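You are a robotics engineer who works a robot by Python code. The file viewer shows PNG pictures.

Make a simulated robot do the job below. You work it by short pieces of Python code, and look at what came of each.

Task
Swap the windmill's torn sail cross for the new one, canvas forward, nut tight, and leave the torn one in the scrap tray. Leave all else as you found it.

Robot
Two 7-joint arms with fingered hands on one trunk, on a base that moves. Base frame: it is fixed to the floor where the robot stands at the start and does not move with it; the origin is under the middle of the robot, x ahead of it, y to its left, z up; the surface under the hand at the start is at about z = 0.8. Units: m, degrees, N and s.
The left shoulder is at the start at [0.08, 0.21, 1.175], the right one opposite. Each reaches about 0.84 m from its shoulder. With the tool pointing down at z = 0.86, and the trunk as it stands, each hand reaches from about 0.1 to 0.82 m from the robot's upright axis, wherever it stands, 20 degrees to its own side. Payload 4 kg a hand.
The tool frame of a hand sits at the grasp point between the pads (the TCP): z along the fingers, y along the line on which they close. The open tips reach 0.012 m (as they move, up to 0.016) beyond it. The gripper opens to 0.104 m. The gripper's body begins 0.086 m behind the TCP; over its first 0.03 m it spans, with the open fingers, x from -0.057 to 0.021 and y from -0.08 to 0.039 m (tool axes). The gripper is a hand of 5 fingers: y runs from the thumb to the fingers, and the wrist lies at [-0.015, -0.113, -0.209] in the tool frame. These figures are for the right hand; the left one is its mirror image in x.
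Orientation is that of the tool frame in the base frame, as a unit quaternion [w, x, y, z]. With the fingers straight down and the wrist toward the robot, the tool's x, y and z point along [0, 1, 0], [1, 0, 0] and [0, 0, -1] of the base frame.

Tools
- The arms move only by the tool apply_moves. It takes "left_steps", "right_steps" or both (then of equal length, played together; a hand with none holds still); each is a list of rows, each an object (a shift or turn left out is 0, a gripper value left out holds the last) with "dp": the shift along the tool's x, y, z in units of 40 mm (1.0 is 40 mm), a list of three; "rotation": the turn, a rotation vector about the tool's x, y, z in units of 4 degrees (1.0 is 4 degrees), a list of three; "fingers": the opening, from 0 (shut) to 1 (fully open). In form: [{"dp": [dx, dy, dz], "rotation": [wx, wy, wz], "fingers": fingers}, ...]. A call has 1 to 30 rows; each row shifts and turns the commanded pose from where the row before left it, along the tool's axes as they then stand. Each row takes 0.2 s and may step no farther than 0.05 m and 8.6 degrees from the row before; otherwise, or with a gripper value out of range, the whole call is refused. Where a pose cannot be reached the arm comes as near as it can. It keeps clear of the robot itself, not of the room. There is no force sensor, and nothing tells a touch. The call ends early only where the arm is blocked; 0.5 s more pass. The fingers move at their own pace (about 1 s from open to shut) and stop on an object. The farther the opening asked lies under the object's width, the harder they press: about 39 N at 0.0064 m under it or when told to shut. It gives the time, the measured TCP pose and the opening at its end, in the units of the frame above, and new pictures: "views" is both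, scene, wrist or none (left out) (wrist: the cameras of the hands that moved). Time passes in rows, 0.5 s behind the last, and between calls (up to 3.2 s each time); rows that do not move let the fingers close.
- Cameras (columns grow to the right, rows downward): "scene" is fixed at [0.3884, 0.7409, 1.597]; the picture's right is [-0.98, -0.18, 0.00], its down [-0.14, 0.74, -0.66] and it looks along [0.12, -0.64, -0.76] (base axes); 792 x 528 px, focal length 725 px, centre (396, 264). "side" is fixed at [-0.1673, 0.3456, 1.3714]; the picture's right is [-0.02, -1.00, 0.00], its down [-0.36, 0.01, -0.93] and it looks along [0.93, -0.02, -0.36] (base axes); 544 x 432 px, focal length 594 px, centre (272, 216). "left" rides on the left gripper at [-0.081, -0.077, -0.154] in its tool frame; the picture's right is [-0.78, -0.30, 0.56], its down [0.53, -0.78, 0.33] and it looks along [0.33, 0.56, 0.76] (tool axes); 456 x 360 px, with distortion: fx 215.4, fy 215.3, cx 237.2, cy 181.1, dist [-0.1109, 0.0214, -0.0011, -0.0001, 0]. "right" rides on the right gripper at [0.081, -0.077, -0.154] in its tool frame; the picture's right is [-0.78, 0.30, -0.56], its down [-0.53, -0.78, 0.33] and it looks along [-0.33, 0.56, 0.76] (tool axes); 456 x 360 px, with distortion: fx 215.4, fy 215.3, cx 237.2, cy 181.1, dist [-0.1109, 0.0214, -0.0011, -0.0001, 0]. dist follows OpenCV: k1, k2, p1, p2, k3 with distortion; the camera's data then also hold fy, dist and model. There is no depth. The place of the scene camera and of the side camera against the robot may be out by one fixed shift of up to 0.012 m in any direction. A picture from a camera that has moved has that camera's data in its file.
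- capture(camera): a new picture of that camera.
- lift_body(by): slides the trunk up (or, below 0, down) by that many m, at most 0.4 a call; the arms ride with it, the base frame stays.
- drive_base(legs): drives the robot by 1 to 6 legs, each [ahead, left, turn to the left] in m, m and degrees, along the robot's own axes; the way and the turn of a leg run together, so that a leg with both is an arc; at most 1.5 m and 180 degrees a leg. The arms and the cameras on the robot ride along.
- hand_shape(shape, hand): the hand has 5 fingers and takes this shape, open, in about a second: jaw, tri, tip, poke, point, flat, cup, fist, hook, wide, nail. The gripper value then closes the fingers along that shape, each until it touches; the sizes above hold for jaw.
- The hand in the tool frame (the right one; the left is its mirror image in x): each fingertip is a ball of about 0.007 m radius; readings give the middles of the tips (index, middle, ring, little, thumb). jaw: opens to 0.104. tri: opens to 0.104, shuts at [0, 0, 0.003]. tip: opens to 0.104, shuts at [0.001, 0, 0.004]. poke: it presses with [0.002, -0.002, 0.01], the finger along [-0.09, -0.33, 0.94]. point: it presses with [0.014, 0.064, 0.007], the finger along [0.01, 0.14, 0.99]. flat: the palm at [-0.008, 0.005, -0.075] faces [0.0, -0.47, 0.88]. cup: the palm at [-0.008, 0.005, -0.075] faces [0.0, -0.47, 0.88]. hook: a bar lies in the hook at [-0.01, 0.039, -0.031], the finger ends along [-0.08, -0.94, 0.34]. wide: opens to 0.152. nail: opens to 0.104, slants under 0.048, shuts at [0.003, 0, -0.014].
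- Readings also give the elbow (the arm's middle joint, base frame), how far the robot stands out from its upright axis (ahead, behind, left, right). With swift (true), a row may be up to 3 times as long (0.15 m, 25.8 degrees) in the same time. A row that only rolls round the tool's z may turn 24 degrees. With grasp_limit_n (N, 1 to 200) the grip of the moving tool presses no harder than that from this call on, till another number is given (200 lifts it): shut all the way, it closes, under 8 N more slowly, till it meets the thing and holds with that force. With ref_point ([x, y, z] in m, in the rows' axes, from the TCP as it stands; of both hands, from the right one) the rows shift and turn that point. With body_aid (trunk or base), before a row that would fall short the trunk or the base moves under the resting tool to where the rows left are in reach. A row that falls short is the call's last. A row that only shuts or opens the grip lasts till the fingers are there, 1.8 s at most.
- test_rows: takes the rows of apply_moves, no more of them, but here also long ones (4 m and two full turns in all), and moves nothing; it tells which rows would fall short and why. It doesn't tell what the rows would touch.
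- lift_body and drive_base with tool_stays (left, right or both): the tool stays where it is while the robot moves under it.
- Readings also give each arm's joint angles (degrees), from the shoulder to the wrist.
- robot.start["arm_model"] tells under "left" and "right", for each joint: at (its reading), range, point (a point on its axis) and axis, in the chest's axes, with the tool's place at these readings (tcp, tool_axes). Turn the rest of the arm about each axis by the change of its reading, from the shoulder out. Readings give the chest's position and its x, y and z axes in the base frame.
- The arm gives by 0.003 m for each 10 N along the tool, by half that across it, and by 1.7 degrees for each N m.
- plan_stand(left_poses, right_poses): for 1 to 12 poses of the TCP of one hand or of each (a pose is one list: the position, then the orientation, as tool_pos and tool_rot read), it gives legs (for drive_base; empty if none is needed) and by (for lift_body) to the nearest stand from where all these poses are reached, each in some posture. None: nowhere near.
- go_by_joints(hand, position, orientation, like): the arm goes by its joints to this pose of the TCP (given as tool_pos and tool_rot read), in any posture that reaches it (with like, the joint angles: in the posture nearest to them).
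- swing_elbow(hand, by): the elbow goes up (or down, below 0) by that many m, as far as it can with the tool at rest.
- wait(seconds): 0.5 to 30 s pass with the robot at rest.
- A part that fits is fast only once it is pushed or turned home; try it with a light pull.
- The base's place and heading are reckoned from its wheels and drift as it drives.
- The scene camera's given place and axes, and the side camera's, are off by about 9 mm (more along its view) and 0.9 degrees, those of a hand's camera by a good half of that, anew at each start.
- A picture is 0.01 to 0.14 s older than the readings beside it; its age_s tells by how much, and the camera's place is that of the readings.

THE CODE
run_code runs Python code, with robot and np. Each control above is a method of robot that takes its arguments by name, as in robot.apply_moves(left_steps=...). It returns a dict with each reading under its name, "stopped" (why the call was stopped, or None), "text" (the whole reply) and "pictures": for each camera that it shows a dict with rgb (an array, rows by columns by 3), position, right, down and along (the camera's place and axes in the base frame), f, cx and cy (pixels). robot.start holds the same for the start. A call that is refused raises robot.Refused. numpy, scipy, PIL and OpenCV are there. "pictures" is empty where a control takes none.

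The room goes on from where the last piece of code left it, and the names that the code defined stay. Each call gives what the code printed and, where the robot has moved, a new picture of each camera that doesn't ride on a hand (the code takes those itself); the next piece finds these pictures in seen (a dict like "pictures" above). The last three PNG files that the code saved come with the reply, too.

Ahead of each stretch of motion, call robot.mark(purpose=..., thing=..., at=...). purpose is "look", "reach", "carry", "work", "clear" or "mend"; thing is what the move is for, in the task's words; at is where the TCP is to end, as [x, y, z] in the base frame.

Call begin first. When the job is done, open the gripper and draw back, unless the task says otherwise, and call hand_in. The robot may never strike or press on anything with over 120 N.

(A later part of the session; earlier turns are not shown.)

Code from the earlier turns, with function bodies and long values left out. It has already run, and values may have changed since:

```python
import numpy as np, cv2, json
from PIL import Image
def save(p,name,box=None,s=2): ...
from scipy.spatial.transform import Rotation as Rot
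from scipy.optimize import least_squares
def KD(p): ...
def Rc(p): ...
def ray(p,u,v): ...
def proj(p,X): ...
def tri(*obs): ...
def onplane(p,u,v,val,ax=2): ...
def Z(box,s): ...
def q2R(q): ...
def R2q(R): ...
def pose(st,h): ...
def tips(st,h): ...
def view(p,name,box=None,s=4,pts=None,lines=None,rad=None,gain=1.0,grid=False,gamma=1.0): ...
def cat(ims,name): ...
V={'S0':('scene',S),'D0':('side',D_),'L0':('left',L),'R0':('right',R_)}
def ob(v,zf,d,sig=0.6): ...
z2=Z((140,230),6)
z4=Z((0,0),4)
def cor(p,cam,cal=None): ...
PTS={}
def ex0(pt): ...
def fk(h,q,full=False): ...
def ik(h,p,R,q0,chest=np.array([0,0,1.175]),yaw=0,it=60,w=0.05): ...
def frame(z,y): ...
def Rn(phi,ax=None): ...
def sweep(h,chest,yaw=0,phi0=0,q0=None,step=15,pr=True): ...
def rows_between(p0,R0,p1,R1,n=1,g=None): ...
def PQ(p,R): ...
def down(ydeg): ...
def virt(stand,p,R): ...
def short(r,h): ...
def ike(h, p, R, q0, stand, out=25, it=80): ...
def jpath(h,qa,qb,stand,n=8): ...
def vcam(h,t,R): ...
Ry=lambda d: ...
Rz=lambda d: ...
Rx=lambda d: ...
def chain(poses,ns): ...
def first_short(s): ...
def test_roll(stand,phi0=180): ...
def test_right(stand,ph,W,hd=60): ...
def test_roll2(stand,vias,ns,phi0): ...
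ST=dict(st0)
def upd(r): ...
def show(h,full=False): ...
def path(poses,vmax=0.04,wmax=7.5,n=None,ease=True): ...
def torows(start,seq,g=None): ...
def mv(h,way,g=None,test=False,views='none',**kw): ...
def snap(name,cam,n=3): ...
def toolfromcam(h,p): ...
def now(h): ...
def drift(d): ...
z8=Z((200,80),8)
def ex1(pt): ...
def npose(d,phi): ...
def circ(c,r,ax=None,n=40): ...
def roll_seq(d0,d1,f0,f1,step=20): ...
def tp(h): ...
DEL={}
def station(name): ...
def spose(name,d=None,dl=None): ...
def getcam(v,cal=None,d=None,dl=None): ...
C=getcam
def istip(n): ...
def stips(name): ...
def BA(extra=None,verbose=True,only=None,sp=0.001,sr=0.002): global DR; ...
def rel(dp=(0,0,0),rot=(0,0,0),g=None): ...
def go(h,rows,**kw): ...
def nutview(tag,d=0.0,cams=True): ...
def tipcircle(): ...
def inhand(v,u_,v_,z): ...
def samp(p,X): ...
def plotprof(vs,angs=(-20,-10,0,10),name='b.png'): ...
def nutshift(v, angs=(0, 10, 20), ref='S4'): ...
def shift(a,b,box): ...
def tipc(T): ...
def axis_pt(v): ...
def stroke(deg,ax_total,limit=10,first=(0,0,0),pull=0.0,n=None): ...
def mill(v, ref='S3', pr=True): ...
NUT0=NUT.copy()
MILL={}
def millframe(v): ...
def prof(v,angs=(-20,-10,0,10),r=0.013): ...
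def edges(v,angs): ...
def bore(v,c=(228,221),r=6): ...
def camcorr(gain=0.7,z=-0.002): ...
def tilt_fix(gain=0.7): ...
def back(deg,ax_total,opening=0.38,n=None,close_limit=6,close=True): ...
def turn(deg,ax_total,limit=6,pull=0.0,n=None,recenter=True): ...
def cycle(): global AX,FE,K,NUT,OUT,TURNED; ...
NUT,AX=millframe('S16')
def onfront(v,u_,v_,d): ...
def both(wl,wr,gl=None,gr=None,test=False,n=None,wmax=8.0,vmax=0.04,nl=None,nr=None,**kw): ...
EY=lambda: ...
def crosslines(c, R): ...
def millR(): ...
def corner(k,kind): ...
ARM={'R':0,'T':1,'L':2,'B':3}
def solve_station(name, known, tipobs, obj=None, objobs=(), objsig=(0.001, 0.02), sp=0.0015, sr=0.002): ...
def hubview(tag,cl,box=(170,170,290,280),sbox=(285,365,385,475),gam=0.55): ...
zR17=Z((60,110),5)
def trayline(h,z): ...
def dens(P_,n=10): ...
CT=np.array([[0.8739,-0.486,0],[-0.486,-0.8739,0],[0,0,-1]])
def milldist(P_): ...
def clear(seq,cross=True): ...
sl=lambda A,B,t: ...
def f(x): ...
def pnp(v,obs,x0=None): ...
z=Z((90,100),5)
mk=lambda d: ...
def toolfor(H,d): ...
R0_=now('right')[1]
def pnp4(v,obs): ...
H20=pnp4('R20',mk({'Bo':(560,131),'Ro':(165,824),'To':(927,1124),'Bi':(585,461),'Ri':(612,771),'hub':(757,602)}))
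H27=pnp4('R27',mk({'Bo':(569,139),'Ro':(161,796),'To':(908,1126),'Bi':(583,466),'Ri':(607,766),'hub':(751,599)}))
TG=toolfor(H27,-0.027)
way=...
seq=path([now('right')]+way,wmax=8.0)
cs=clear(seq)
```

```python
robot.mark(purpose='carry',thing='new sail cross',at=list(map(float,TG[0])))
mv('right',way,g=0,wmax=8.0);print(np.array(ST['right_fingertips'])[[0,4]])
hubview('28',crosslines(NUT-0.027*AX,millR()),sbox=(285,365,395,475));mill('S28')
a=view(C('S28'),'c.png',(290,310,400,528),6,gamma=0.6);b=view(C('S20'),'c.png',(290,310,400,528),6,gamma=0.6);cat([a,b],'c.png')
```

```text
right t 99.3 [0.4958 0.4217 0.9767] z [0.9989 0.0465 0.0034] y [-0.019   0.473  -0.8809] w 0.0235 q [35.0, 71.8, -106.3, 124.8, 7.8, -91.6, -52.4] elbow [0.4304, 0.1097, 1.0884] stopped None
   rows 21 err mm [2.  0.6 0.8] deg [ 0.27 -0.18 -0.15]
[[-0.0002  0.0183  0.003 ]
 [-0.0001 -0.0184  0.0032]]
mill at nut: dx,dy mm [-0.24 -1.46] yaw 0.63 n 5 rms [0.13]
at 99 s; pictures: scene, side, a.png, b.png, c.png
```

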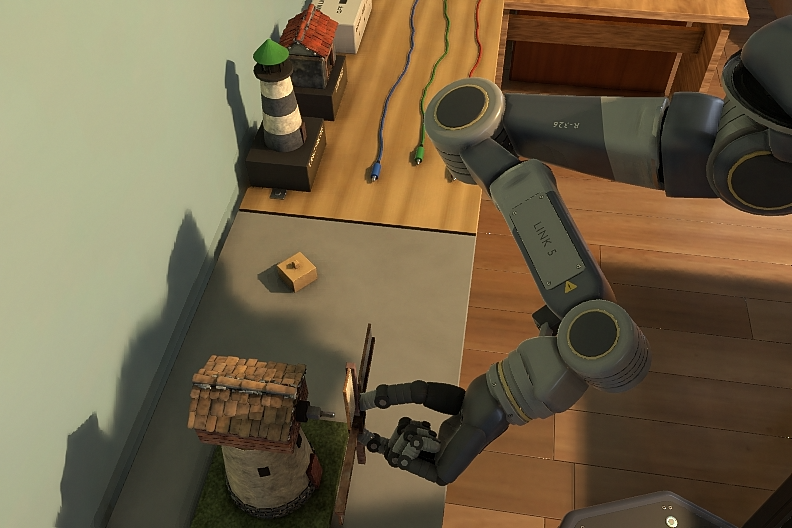

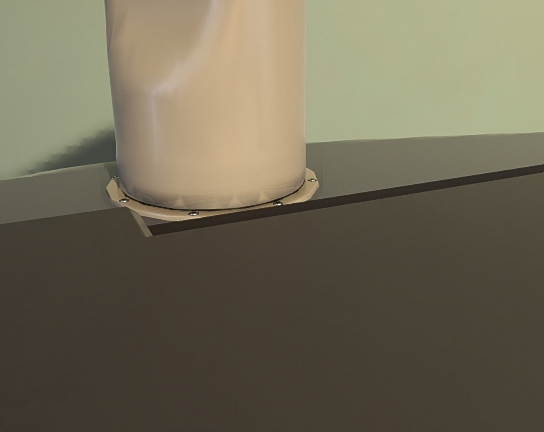

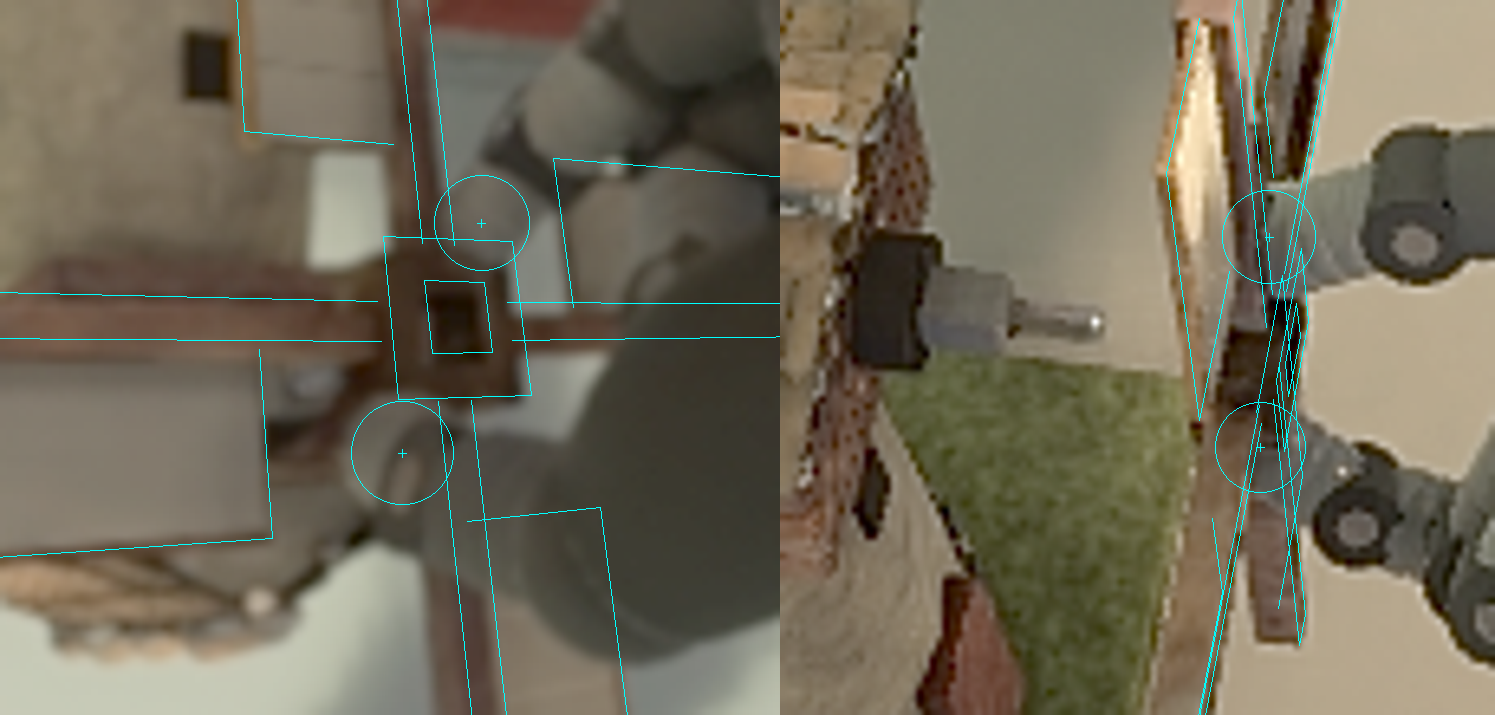

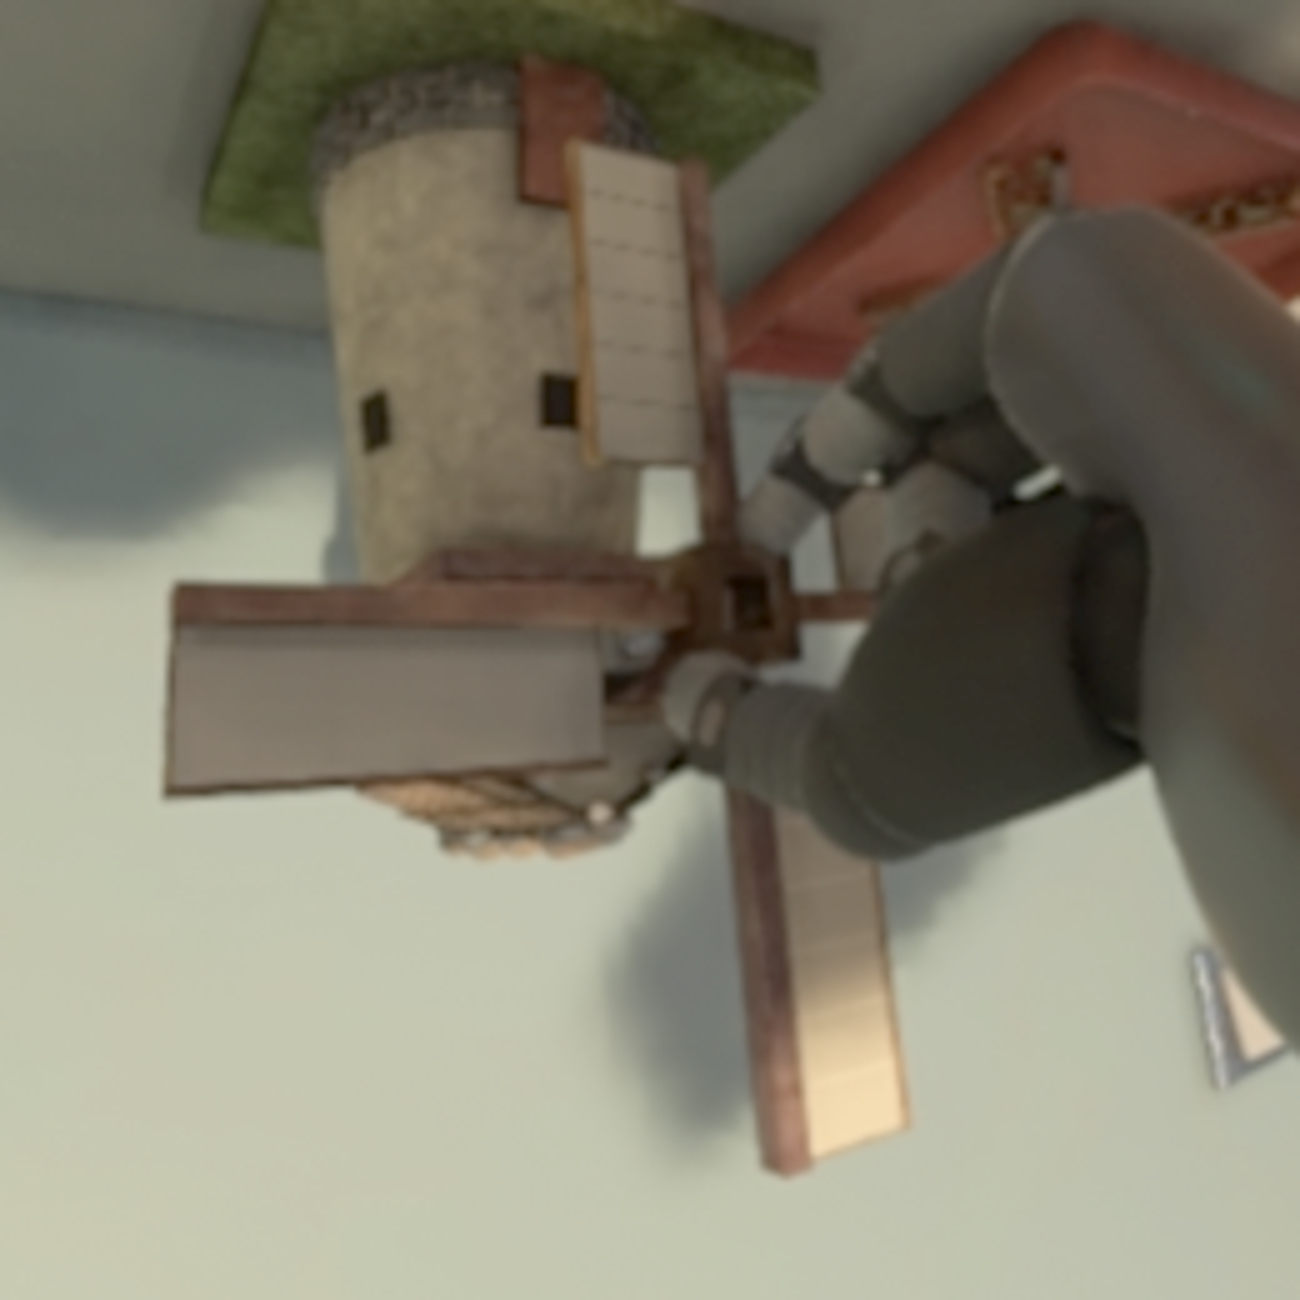

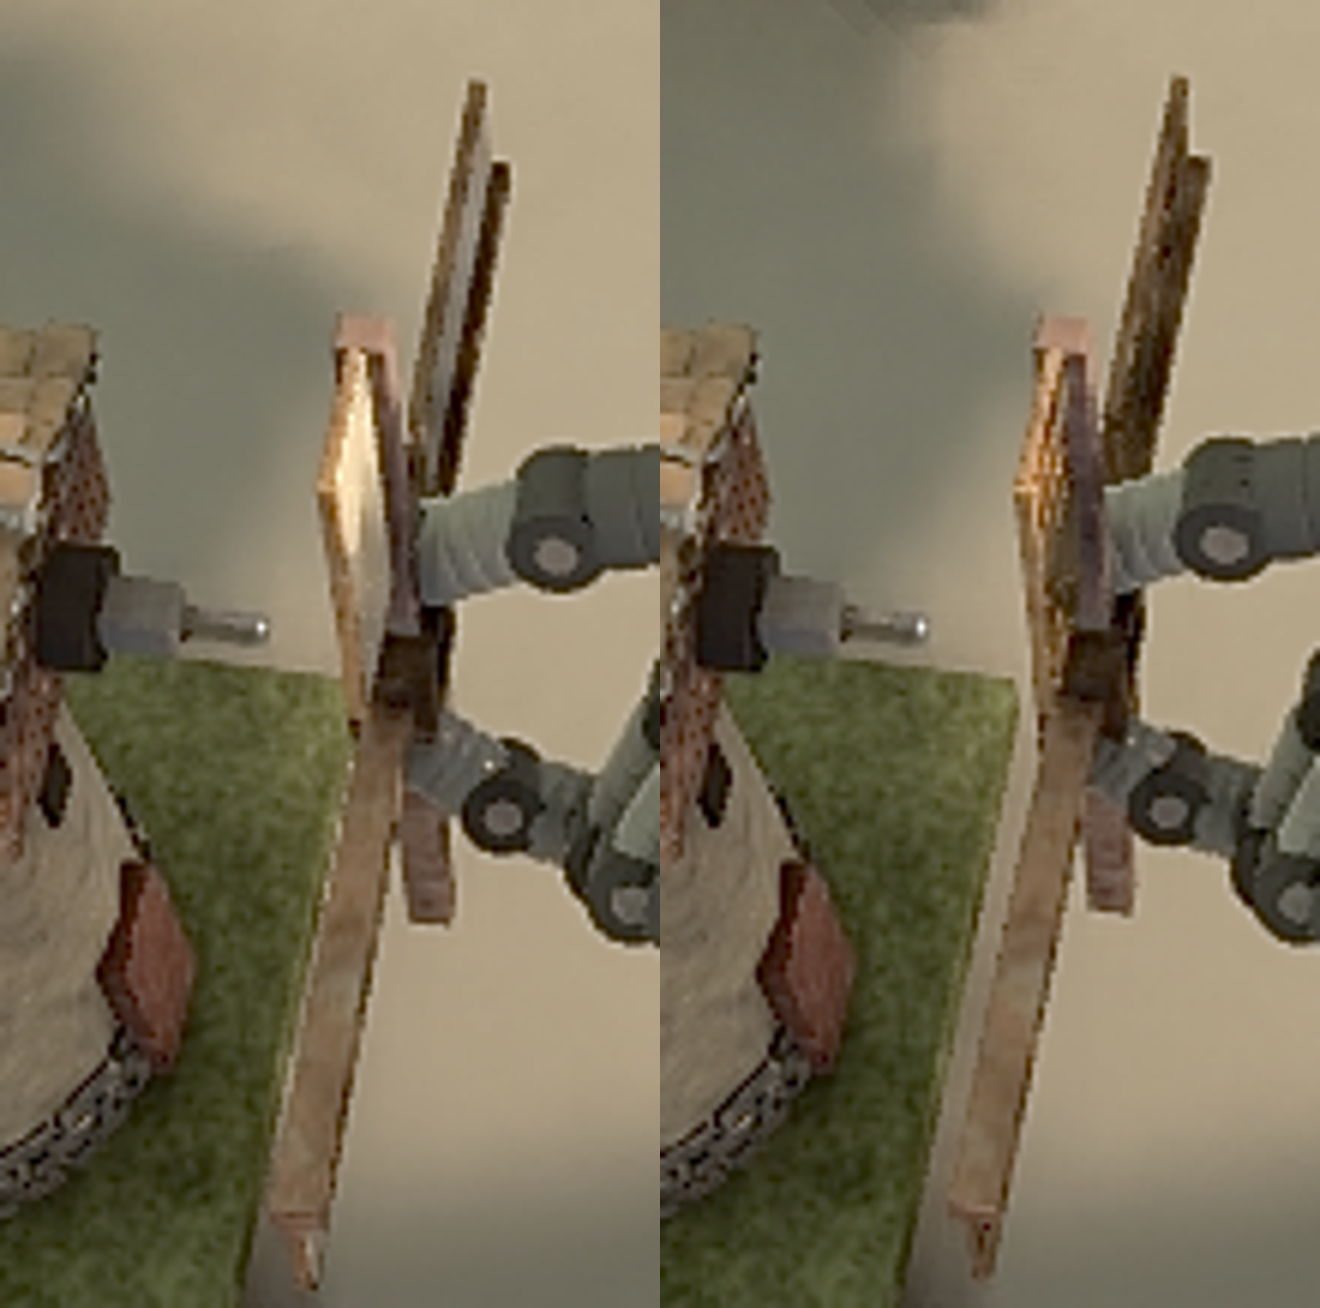

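```python
zc6=Z((290,310),6);zc6b=lambda x,y:zc6(x-660,y)
def blob(v,u,w,r=7):
    I=V[v][1]['rgb'].astype(float).sum(2);u0,w0=int(round(u)),int(round(w));P_=I[w0-r:w0+r+1,u0-r:u0+r+1]
    W_=np.clip(0.5*(P_.min()+np.percentile(P_,80))-P_,0,None);yy,xx=np.mgrid[-r:r+1,-r:r+1]
    return u0+(W_*xx).sum()/W_.sum(),w0+(W_*yy).sum()/W_.sum()
FS={}  # static features per right view
def fs(v,zf,d):
    FS[v]={k:(blob(v,*zf(*xy)) if k=='wR' else zf(*xy)) for k,xy in d.items()}
z=Z((90,100),5)
fs('R17',zR17,{'wR':(491,398),'dTL':(630,180),'dTR':(705,190),'bBR':(320,203),'bFL':(920,62),'dot':(712,775)})
fs('R18',z,{'wR':(415,358),'dTL':(579,100),'dTR':(665,122),'bBR':(200,162)})
fs('R19',z,{'wR':(422,358),'dTL':(585,102),'dTR':(672,122),'bBR':(205,162)})
fs('R20',z,{'wR':(367,428),'dTL':(510,205),'bBR':(185,235),'bFL':(805,92),'dot':(602,817)})
fs('R28',z,{'wR':(374,421),'dTL':(522,200),'bBR':(202,229),'bFL':(818,95),'dot':(598,812)})
FC={}
def fc(v,zf,d): FC[v]={k:zf(*xy) for k,xy in d.items()}
fc('R17',zR17,{'Bo':(598,223),'Ro':(263,781),'To':(882,1040),'Li':(823,499),'Bi':(613,501),'Ri':(622,748)})
fc('R18',z,{'Bo':(557,135),'Ro':(157,812),'To':(912,1120),'Bi':(580,464),'Ri':(598,768)})
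fc('R19',z,{'Bo':(566,134),'Ro':(168,815),'To':(923,1122),'Bi':(588,460),'Ri':(610,767)})
fc('R20',z,{'Bo':(560,131),'Ro':(165,824),'To':(927,1124),'Bi':(585,461),'Ri':(612,771),'hub':(757,602)})
fc('R28',z,{'Bo':(569,140),'Ro':(165,796),'To':(911,1127),'Bi':(586,463),'Ri':(606,764),'hub':(751,601)})
fc('S20',zc6b,{'Ro':(1179,77),'Rs':(1212,160),'Ts':(1064,318),'To':(1018,490),'Lo':(982,1279),'Ls':(975,1210),'Bs':(1110,914)})
fc('S28',zc6,{'Ro':(478,80),'Rs':(512,164),'Ts':(364,318),'To':(321,490),'Lo':(306,1290),'Ls':(298,1218),'Bs':(429,923)})
view(C('S17'),'a.png',(270,310,380,528),6,gamma=0.6);a=Image.open('a.png').copy();b=view(C('S19'),'a.png',(270,310,380,528),6,gamma=0.6);cat([a,b],'a.png')
```

```text
at 99 s; pictures: a.png
```

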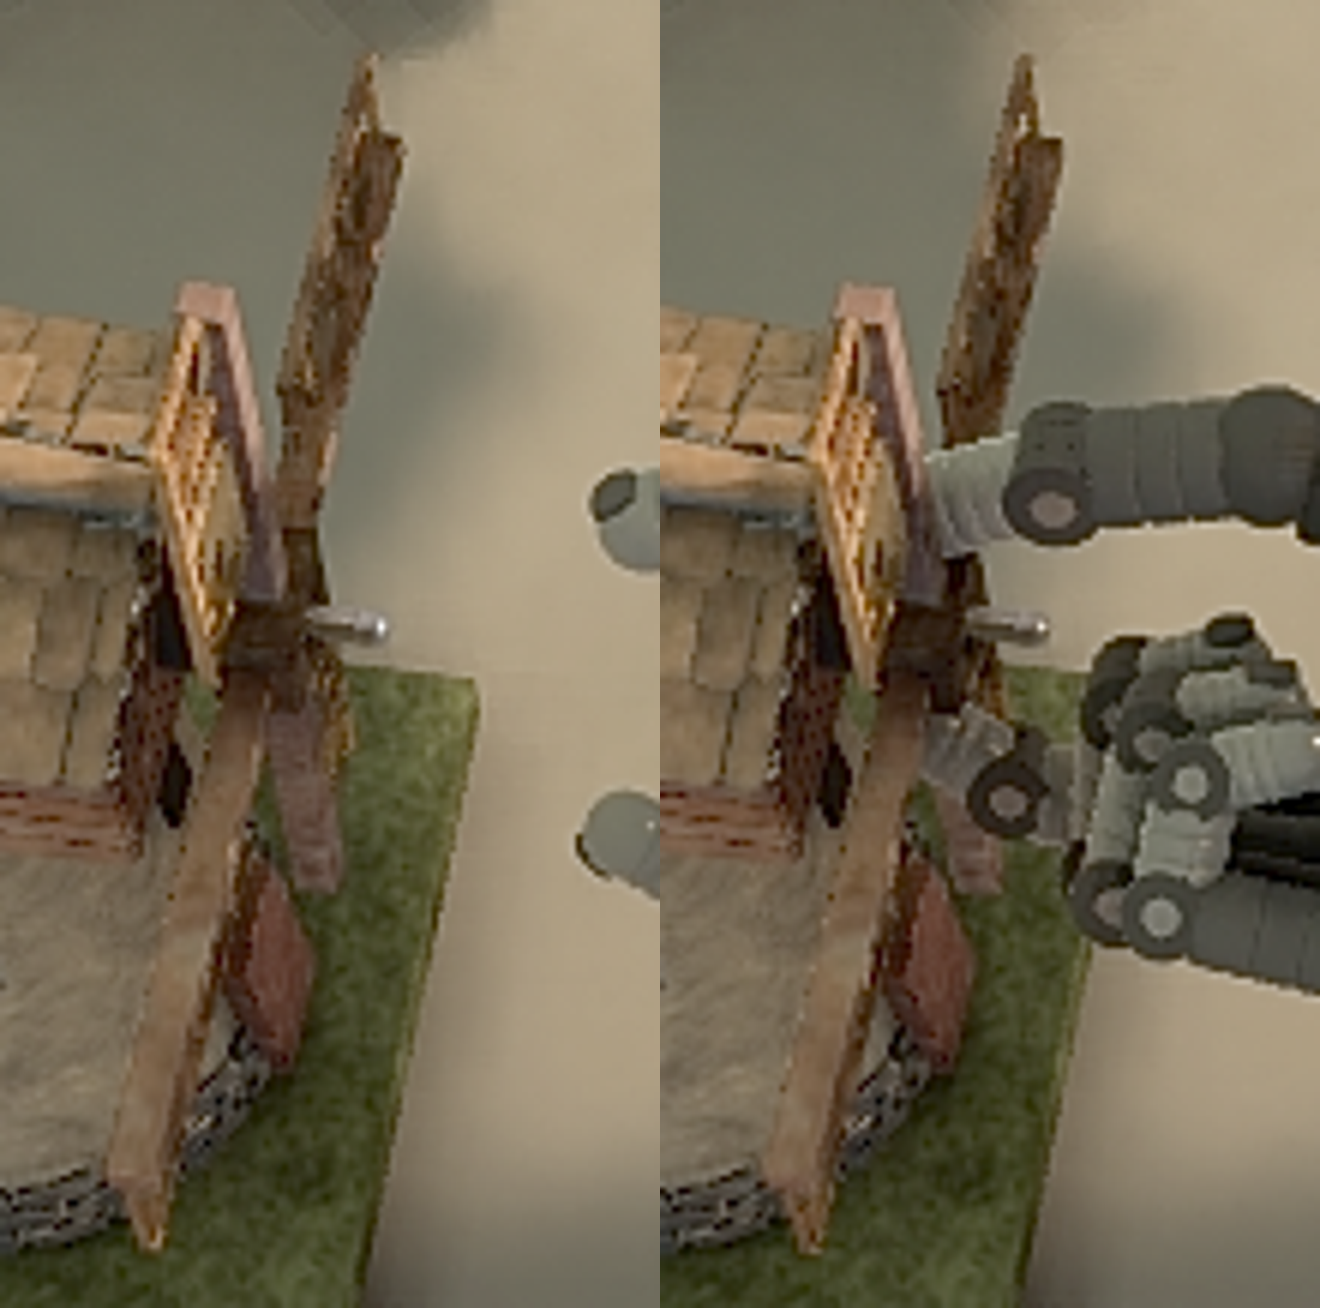

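```python
zc7=Z((270,310),6)
fc('S17',zc7,{'Ro':(366,56),'Rs':(406,140),'Ts':(206,286),'To':(154,455),'Lo':(150,1250),'Bs':(317,893)})
FC['S19']=dict(FC['S17'])
LOC={a+t:corner(k,t) for a,k in ARM.items() for t in'oi'};LOC['hub']=np.zeros(3)
LOC.update({'Rs':np.array([0.095,0.0,-0.003]),'Ts':np.array([0.00275,0.095,-0.007]),'Ls':np.array([-0.095,0.00275,-0.007]),'Bs':np.array([-0.00275,-0.095,-0.007])})
SP0={k:tri(*[(C(v),*FS[v][k]) for v in FS if k in FS[v]])[0] for k in['wR','dTL','dTR','bBR','bFL','dot']}
def mmove(X):
    x=MILL['S16'];return NUT0+[x[0],x[1],0]+Rz(np.degrees(x[2]))@(X-NUT0)
SP0['bBR']=mmove(PTS['bBR']);SP0['bFL']=mmove(PTS['bFL'])
SP0['wR']=mmove(tri((C('R1'),*Z((160,20),8)(556,694)),(C('R3'),*Z((160,0),8)(555,862)),(C('R0'),*z4(62,303)),(C('D0'),*z2(604,578)))[0])
SP0['dTL']=mmove(tri((C('L3'),*z8(614,572)),(C('D0'),*z2(497,846)),(C('R1'),*Z((160,20),8)(358,555)))[0])
print(SP0)
def fit_insert(tags,seated=('17','18','19')):
    sk=list(SP0);lk=list(LOC);free=[t for t in tags if t not in seated]
    MF=np.array([AX,EY(),[0,0,1]]).T
    def unpack(x):
        i=0;dl={};cp={}
        for t in tags: dl[t]=x[i:i+6];i+=6
        for t in free: cp[t]=x[i:i+6];i+=6
        sp={k:x[i+3*j:i+3*j+3] for j,k in enumerate(sk)};i+=3*len(sk)
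        lc={k:x[i+3*j:i+3*j+3] for j,k in enumerate(lk)}
        return dl,cp,sp,lc
    def f(x,rep=False):
        dl,cp,sp,lc=unpack(x);r=[];R_=[]
        for t in tags:
            r+=[dl[t][:3]/0.0015,dl[t][3:]/0.002]
            cr=getcam('R'+t,dl=dl[t]);cs=getcam('S'+t)
            c=cp.get(t,np.zeros(6));c0=NUT+0.015*AX+MF@c[:3];Q=Rot.from_rotvec(MF@c[3:]).as_matrix()@millR()
            if t in cp: r.append(c[3:]/0.05)
            for v,cam in(('R'+t,cr),('S'+t,cs)):
                if v in FC:
                    ks=list(FC[v]);e=proj(cam,[c0+Q@(LOC[k]+lc[k]) for k in ks])-np.array([FC[v][k] for k in ks]);r.append(e.ravel()/0.4);R_.append((v,np.abs(e).max().round(1)))
            ks=list(FS['R'+t]);e=proj(cr,[SP0[k]+sp[k] for k in ks])-np.array([FS['R'+t][k] for k in ks]);r.append((e/np.array([[0.2 if k=='wR' else 0.5] for k in ks])).ravel());R_.append(('st'+t,np.abs(e).max().round(1)))
        for k in sk: r.append(sp[k]/(0.003 if k in('wR','dTL','bBR','bFL') else 0.02))
        for k in lk: r.append(lc[k]/0.001)
        return R_ if rep else np.concatenate(r)
    n=6*len(tags)+6*len(free)+3*len(sk)+3*len(lk);x0=np.zeros(n)
    so=least_squares(f,x0,x_scale=0.01,max_nfev=25);dl,cp,sp,lc=unpack(so.x);sd=np.sqrt(np.diag(np.linalg.inv(so.jac.T@so.jac)));_,sdc,_,_=unpack(sd)
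    print([(a,float(b)) for a,b in f(so.x,True)])
    for t in tags: DEL['R'+t]=dl[t]
    for t in free: print(t,'cross vs seat (along,left,up) mm',(cp[t][:3]*1000).round(2),'+-',(sdc[t][:3]*1000).round(2),'deg',np.degrees(cp[t][3:]).round(2),'delta',(dl[t][:3]*1000).round(1))
    return cp
cp=fit_insert(['17','18','19','20','28'])
```

```text
{'wR': array([0.5959, 0.3871, 0.9114]), 'dTL': array([0.5517, 0.4149, 0.8659]), 'dTR': array([0.5557, 0.4325, 0.8616]), 'bBR': array([0.6864, 0.3554, 0.8157]), 'bFL': array([0.5337, 0.4979, 0.8142]), 'dot': array([0.5567, 0.4225, 1.0103])}
[('R17', 0.7), ('S17', 0.1), ('st17', 0.6), ('R18', 0.5), ('st18', 0.3), ('R19', 0.4), ('S19', 0.1), ('st19', 0.4), ('R20', 0.3), ('S20', 0.2), ('st20', 0.2), ('R28', 0.5), ('S28', 0.3), ('st28', 0.4)]
20 cross vs seat (along,left,up) mm [-46.2   -1.96  -1.14] +- [0.2  0.22 0.33] deg [-0.49 -0.34 -0.63] delta [-0.1 -0.9 -1.3]
28 cross vs seat (along,left,up) mm [-41.71  -0.12  -0.32] +- [0.2  0.22 0.33] deg [-0.12  0.19  0.76] delta [-0.4 -0.4 -1. ]
at 99 s; pictures: none, as the robot has not moved
```

```python
def wmove(h,dw,rw=(0,0,0),fr=(1.0,),g=0,ref=None):
    R=now(h)[1];MF=np.array([AX,EY(),[0,0,1]]).T
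    d=R.T@MF@np.array(dw,float);r=R.T@MF@np.array(rw,float)
    kw={'ref_point':ref} if ref is not None else {}
    return go(h,[rel(d*f,r*f,g=g) for f in fr],**kw)
robot.mark(purpose='carry',thing='new sail cross',at=list(map(float,NUT+0.014*AX)))
wmove('right',(0.027,0,0.0001),(0.1,-0.15,-0.7),fr=(0.25,0.3,0.25,0.13,0.07),ref=[0,0,0.006])
print(np.array(ST['right_fingertips'])[[0,4]])
hubview('29',None,sbox=(285,365,395,475));mill('S29')
a=view(C('S29'),'c.png',(270,310,380,528),6,gamma=0.6);b=view(C('S29'),'c.png',(298,392,342,440),15,gamma=0.5);cat([a,b],'c.png')
```

```text
right t 101.3 [0.5205 0.4218 0.9771] z [0.9991 0.0414 0.002 ] y [-0.0177  0.4706 -0.8822] w 0.0235 q [37.4, 73.1, -105.2, 121.5, 9.5, -86.1, -54.5] elbow [0.4288, 0.0941, 1.0917] stopped None
[[-0.0002  0.0183  0.003 ]
 [-0.0008 -0.0176  0.0035]]
mill at nut: dx,dy mm [-0.2  -1.56] yaw 0.68 n 5 rms [0.1]
at 101 s; pictures: scene, side, a.png, b.png, c.png
```

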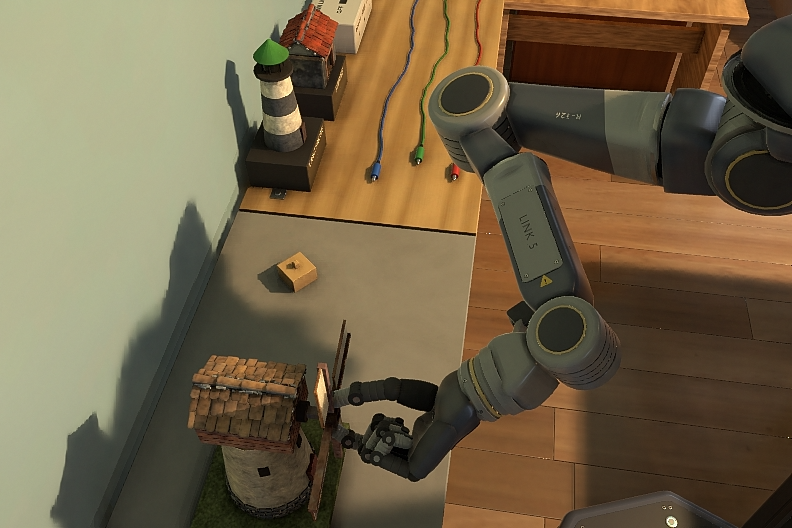

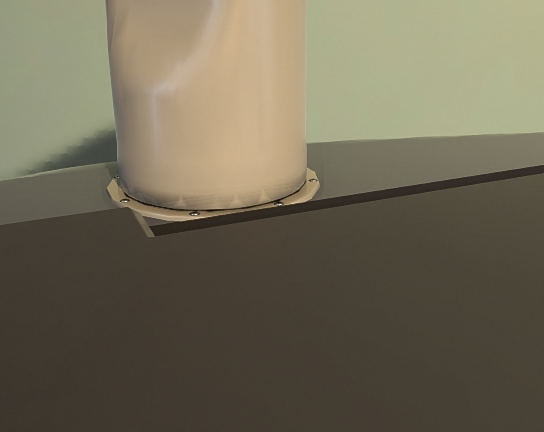

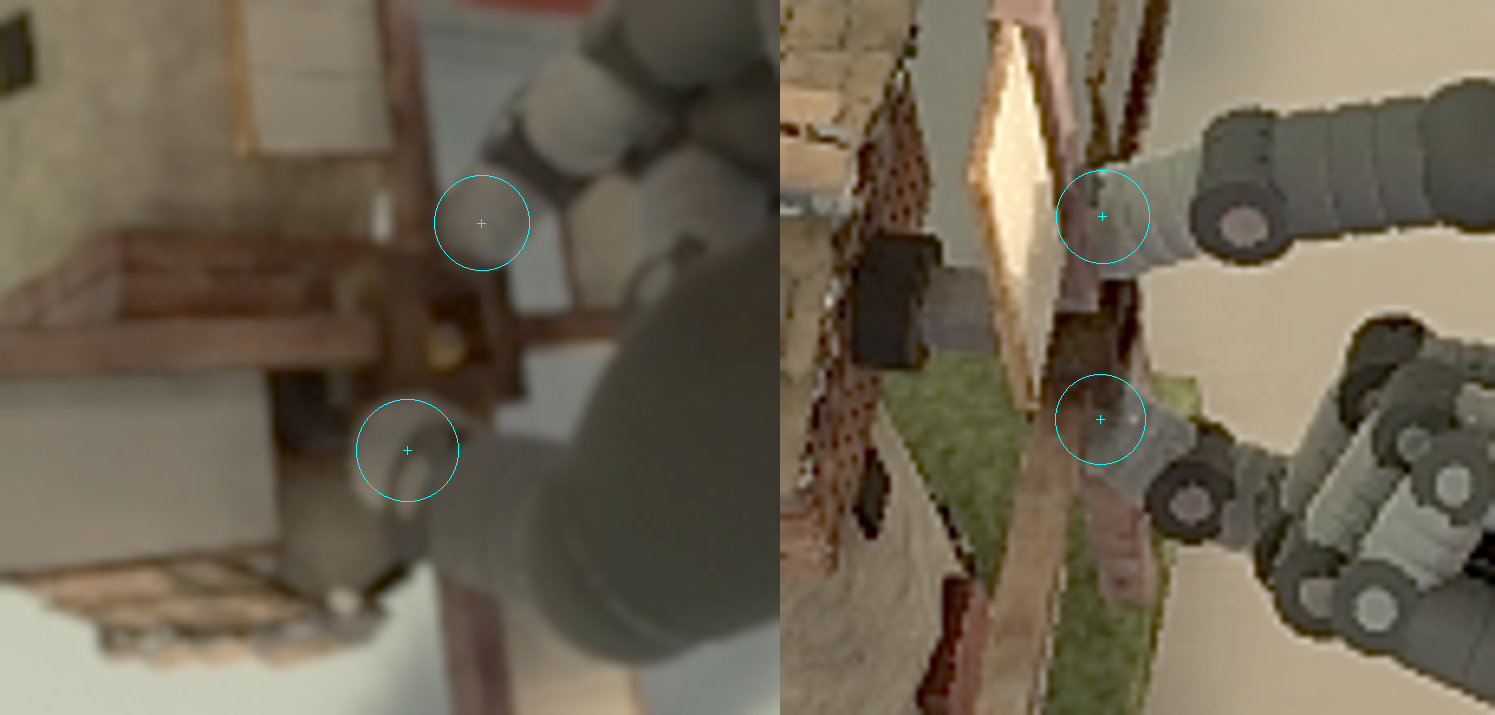

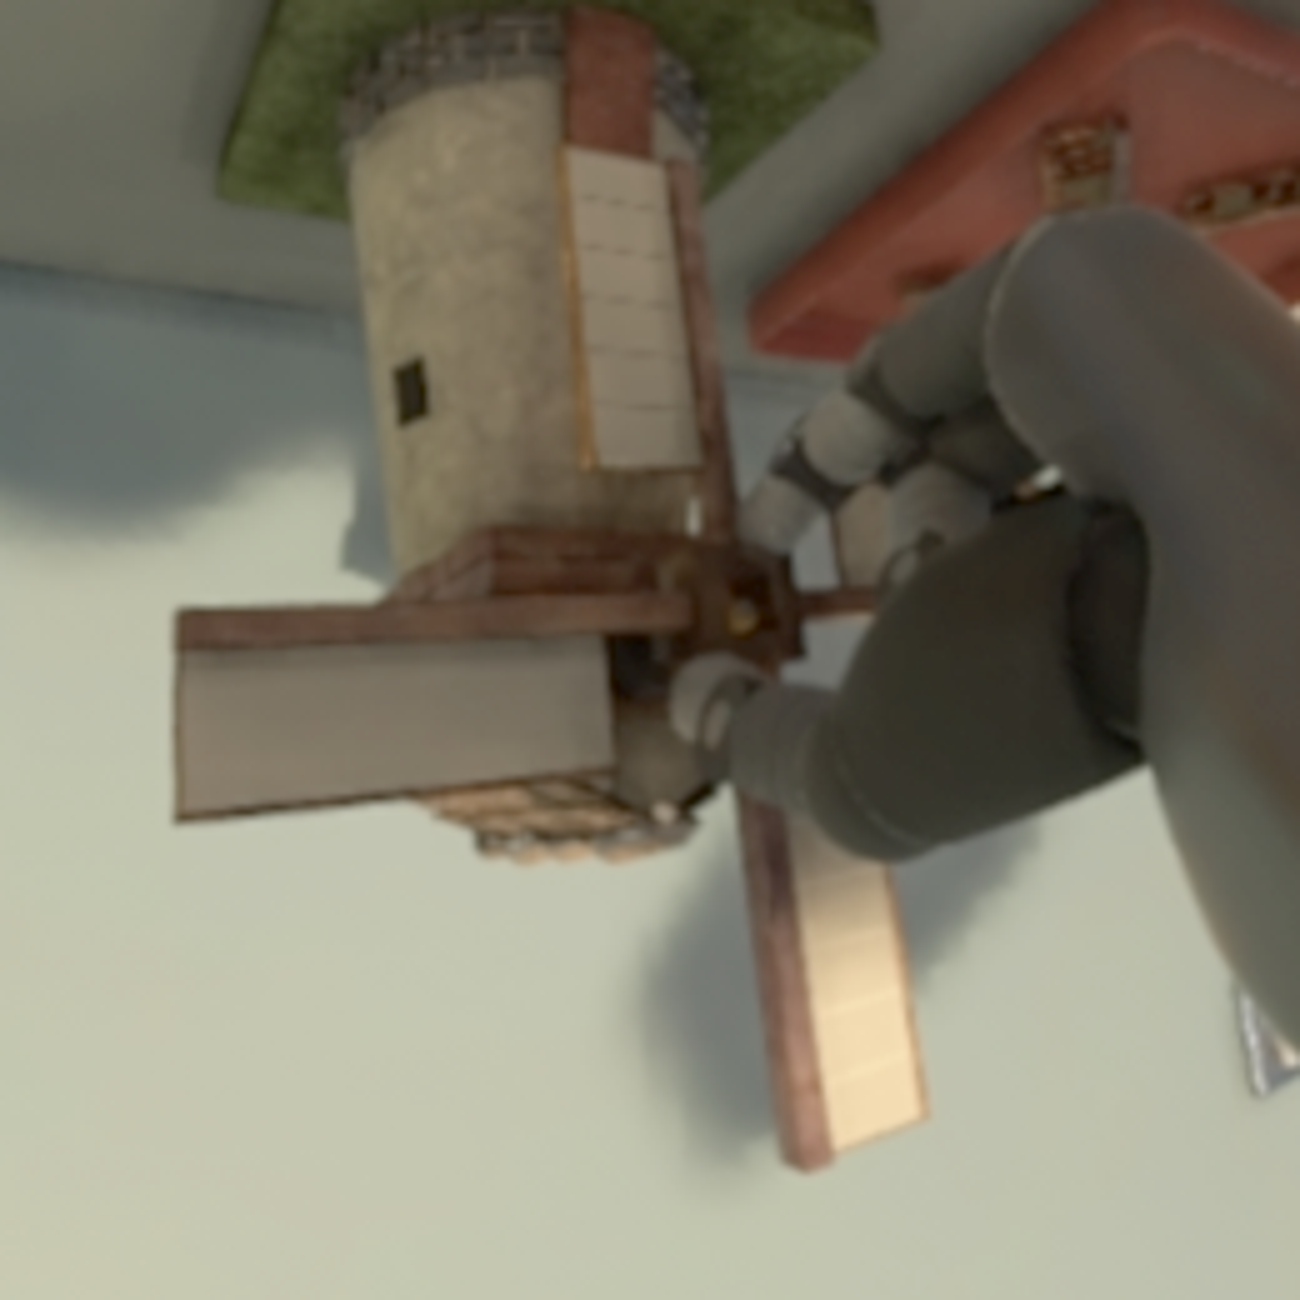

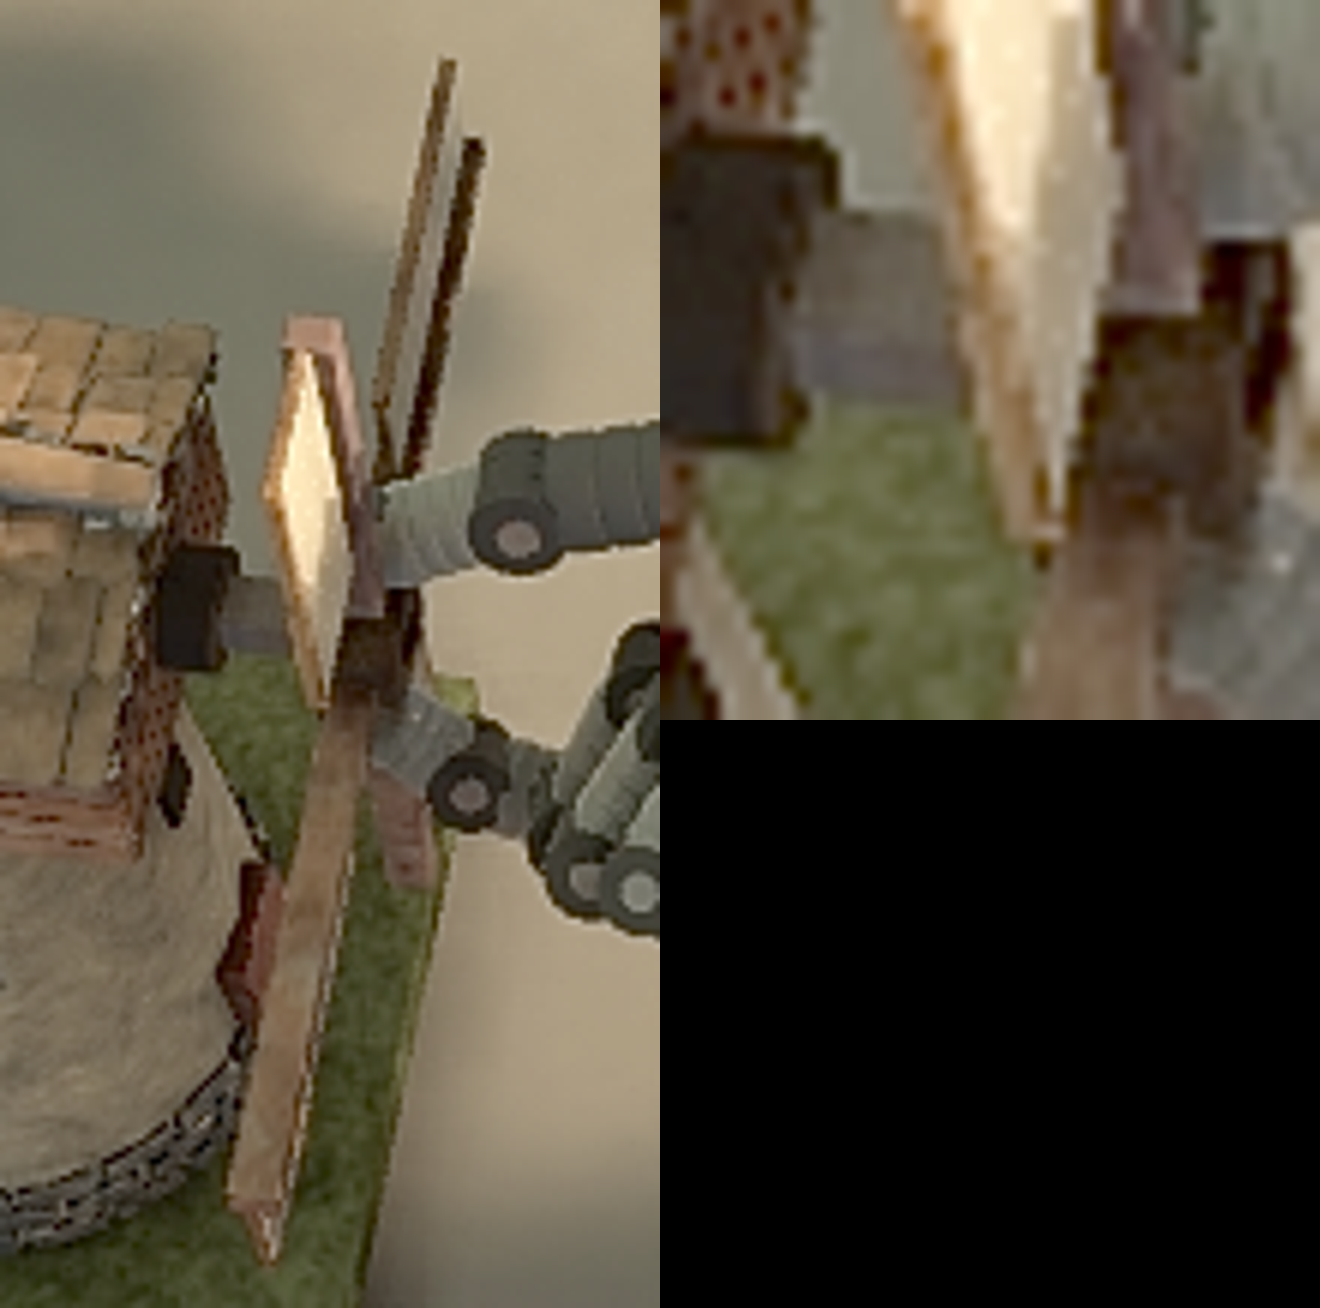

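```python
fs('R29',z,{'wR':(411,391),'dTL':(566,143),'bBR':(220,194),'bFL':(879,45),'dot':(664,811)})
fc('R29',z,{'Bo':(559,146),'Ro':(175,821),'To':(929,1118),'Bi':(586,468),'Ri':(614,768)})
fc('S29',zc7,{'Ro':(447,59),'Rs':(486,141),'Ts':(313,318),'To':(265,491),'Lo':(268,1265),'Ls':(256,1200),'Bs':(410,886)})
cp=fit_insert(['17','18','19','20','28','29'])
for v in['R28','R29']: pnp(v,[(LOC[k],*uv) for k,uv in FC[v].items()]);pnp4(v,[(LOC[k],*uv) for k,uv in FC[v].items()])
ims=[view(C(v),'a.png',(215,195,265,245),9,gamma=0.6,gain=2.5) for v in['R19','R28','R29']];cat(ims,'a.png')
```

```text
[('R17', 0.6), ('S17', 0.1), ('st17', 0.5), ('R18', 0.6), ('st18', 0.3), ('R19', 0.4), ('S19', 0.1), ('st19', 0.6), ('R20', 0.3), ('S20', 0.2), ('st20', 0.3), ('R28', 0.5), ('S28', 0.3), ('st28', 0.5), ('R29', 0.4), ('S29', 0.3), ('st29', 1.3)]
20 cross vs seat (along,left,up) mm [-46.2   -1.91  -1.14] +- [0.19 0.22 0.33] deg [-0.49 -0.34 -0.64] delta [-0.1 -0.8 -1.1]
28 cross vs seat (along,left,up) mm [-41.71  -0.08  -0.31] +- [0.19 0.22 0.33] deg [-0.12  0.19  0.75] delta [-0.5 -0.4 -0.8]
29 cross vs seat (along,left,up) mm [-16.2   -0.55  -0.89] +- [0.2  0.21 0.31] deg [-1.94 -0.1   1.04] delta [ 0.6 -0.1 -2. ]
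R28 in hand mm [-0.28  0.88  0.91] deg [-1.9  -2.86  1.21] res [ 0.4  0.5 -0.4  0.1  0.1 -0.5  0.2 -0.7 -0.1  0.8 -0.1 -0.3]
R28 in hand mm [-0.37  0.79  0.9 ] deg 1.09 res [ 0.3  0.  -0.2  0.4 -0.9 -0.5  0.4 -0.9  0.5  0.9 -0.1 -0.1]
R29 in hand mm [-0.87  1.02  0.82] deg [-2.17 -3.82 -0.6 ] res [ 0.1  0.1 -0.1 -0.4  0.1 -0.4 -0.1 -0.4  0.   1.1]
R29 in hand mm [-1.07  0.85  0.79] deg -0.77 res [ 0.2 -0.8  0.1  0.3 -1.5 -0.5  0.3 -0.8  0.7  1.4]
at 101 s; pictures: a.png
```

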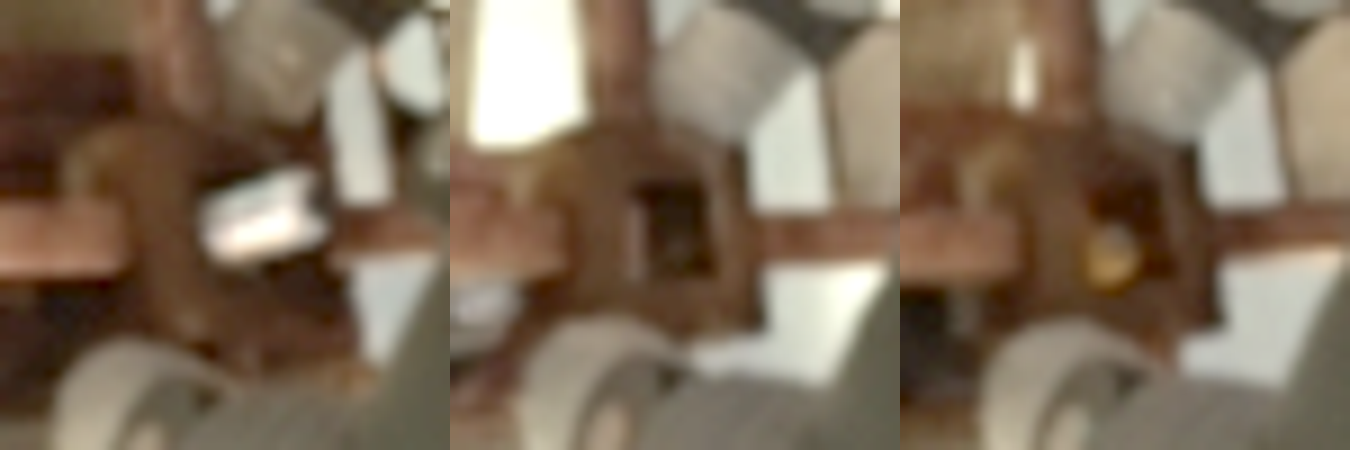

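```python
wmove('right',(0.002,0.0007,0.0014),(1.9,0.1,-0.9),fr=(0.5,0.5),ref=[-0.001,0.0008,0.008])
print(np.array(ST['right_fingertips'])[[0,4]])
def insview(tag):
    snap('R'+tag,'right',8);snap('S'+tag,'scene',6);station('R'+tag);mill('S'+tag)
    view(C('R'+tag),'b.png',(90,100,350,360),5,gamma=0.6)
    a=view(C('S'+tag),'c.png',(270,310,380,528),6,gamma=0.6);b=view(C('R'+tag),'c.png',(215,195,265,245),12,gamma=0.6,gain=2.5);cat([a,b],'c.png')
insview('30')
```

```text
right t 102.0 [0.522  0.4225 0.9782] z [ 0.9997  0.0226 -0.0007] y [-0.0119  0.5002 -0.8658] w 0.0235 q [37.4, 72.4, -104.7, 121.2, 8.6, -86.2, -53.1] elbow [0.4254, 0.0964, 1.0903] stopped None
[[-0.0002  0.0183  0.003 ]
 [-0.0003 -0.0174  0.0034]]
mill at nut: dx,dy mm [-0.23 -1.46] yaw 0.61 n 6 rms [0.09]
at 102 s; pictures: scene, side, b.png, c.png
```

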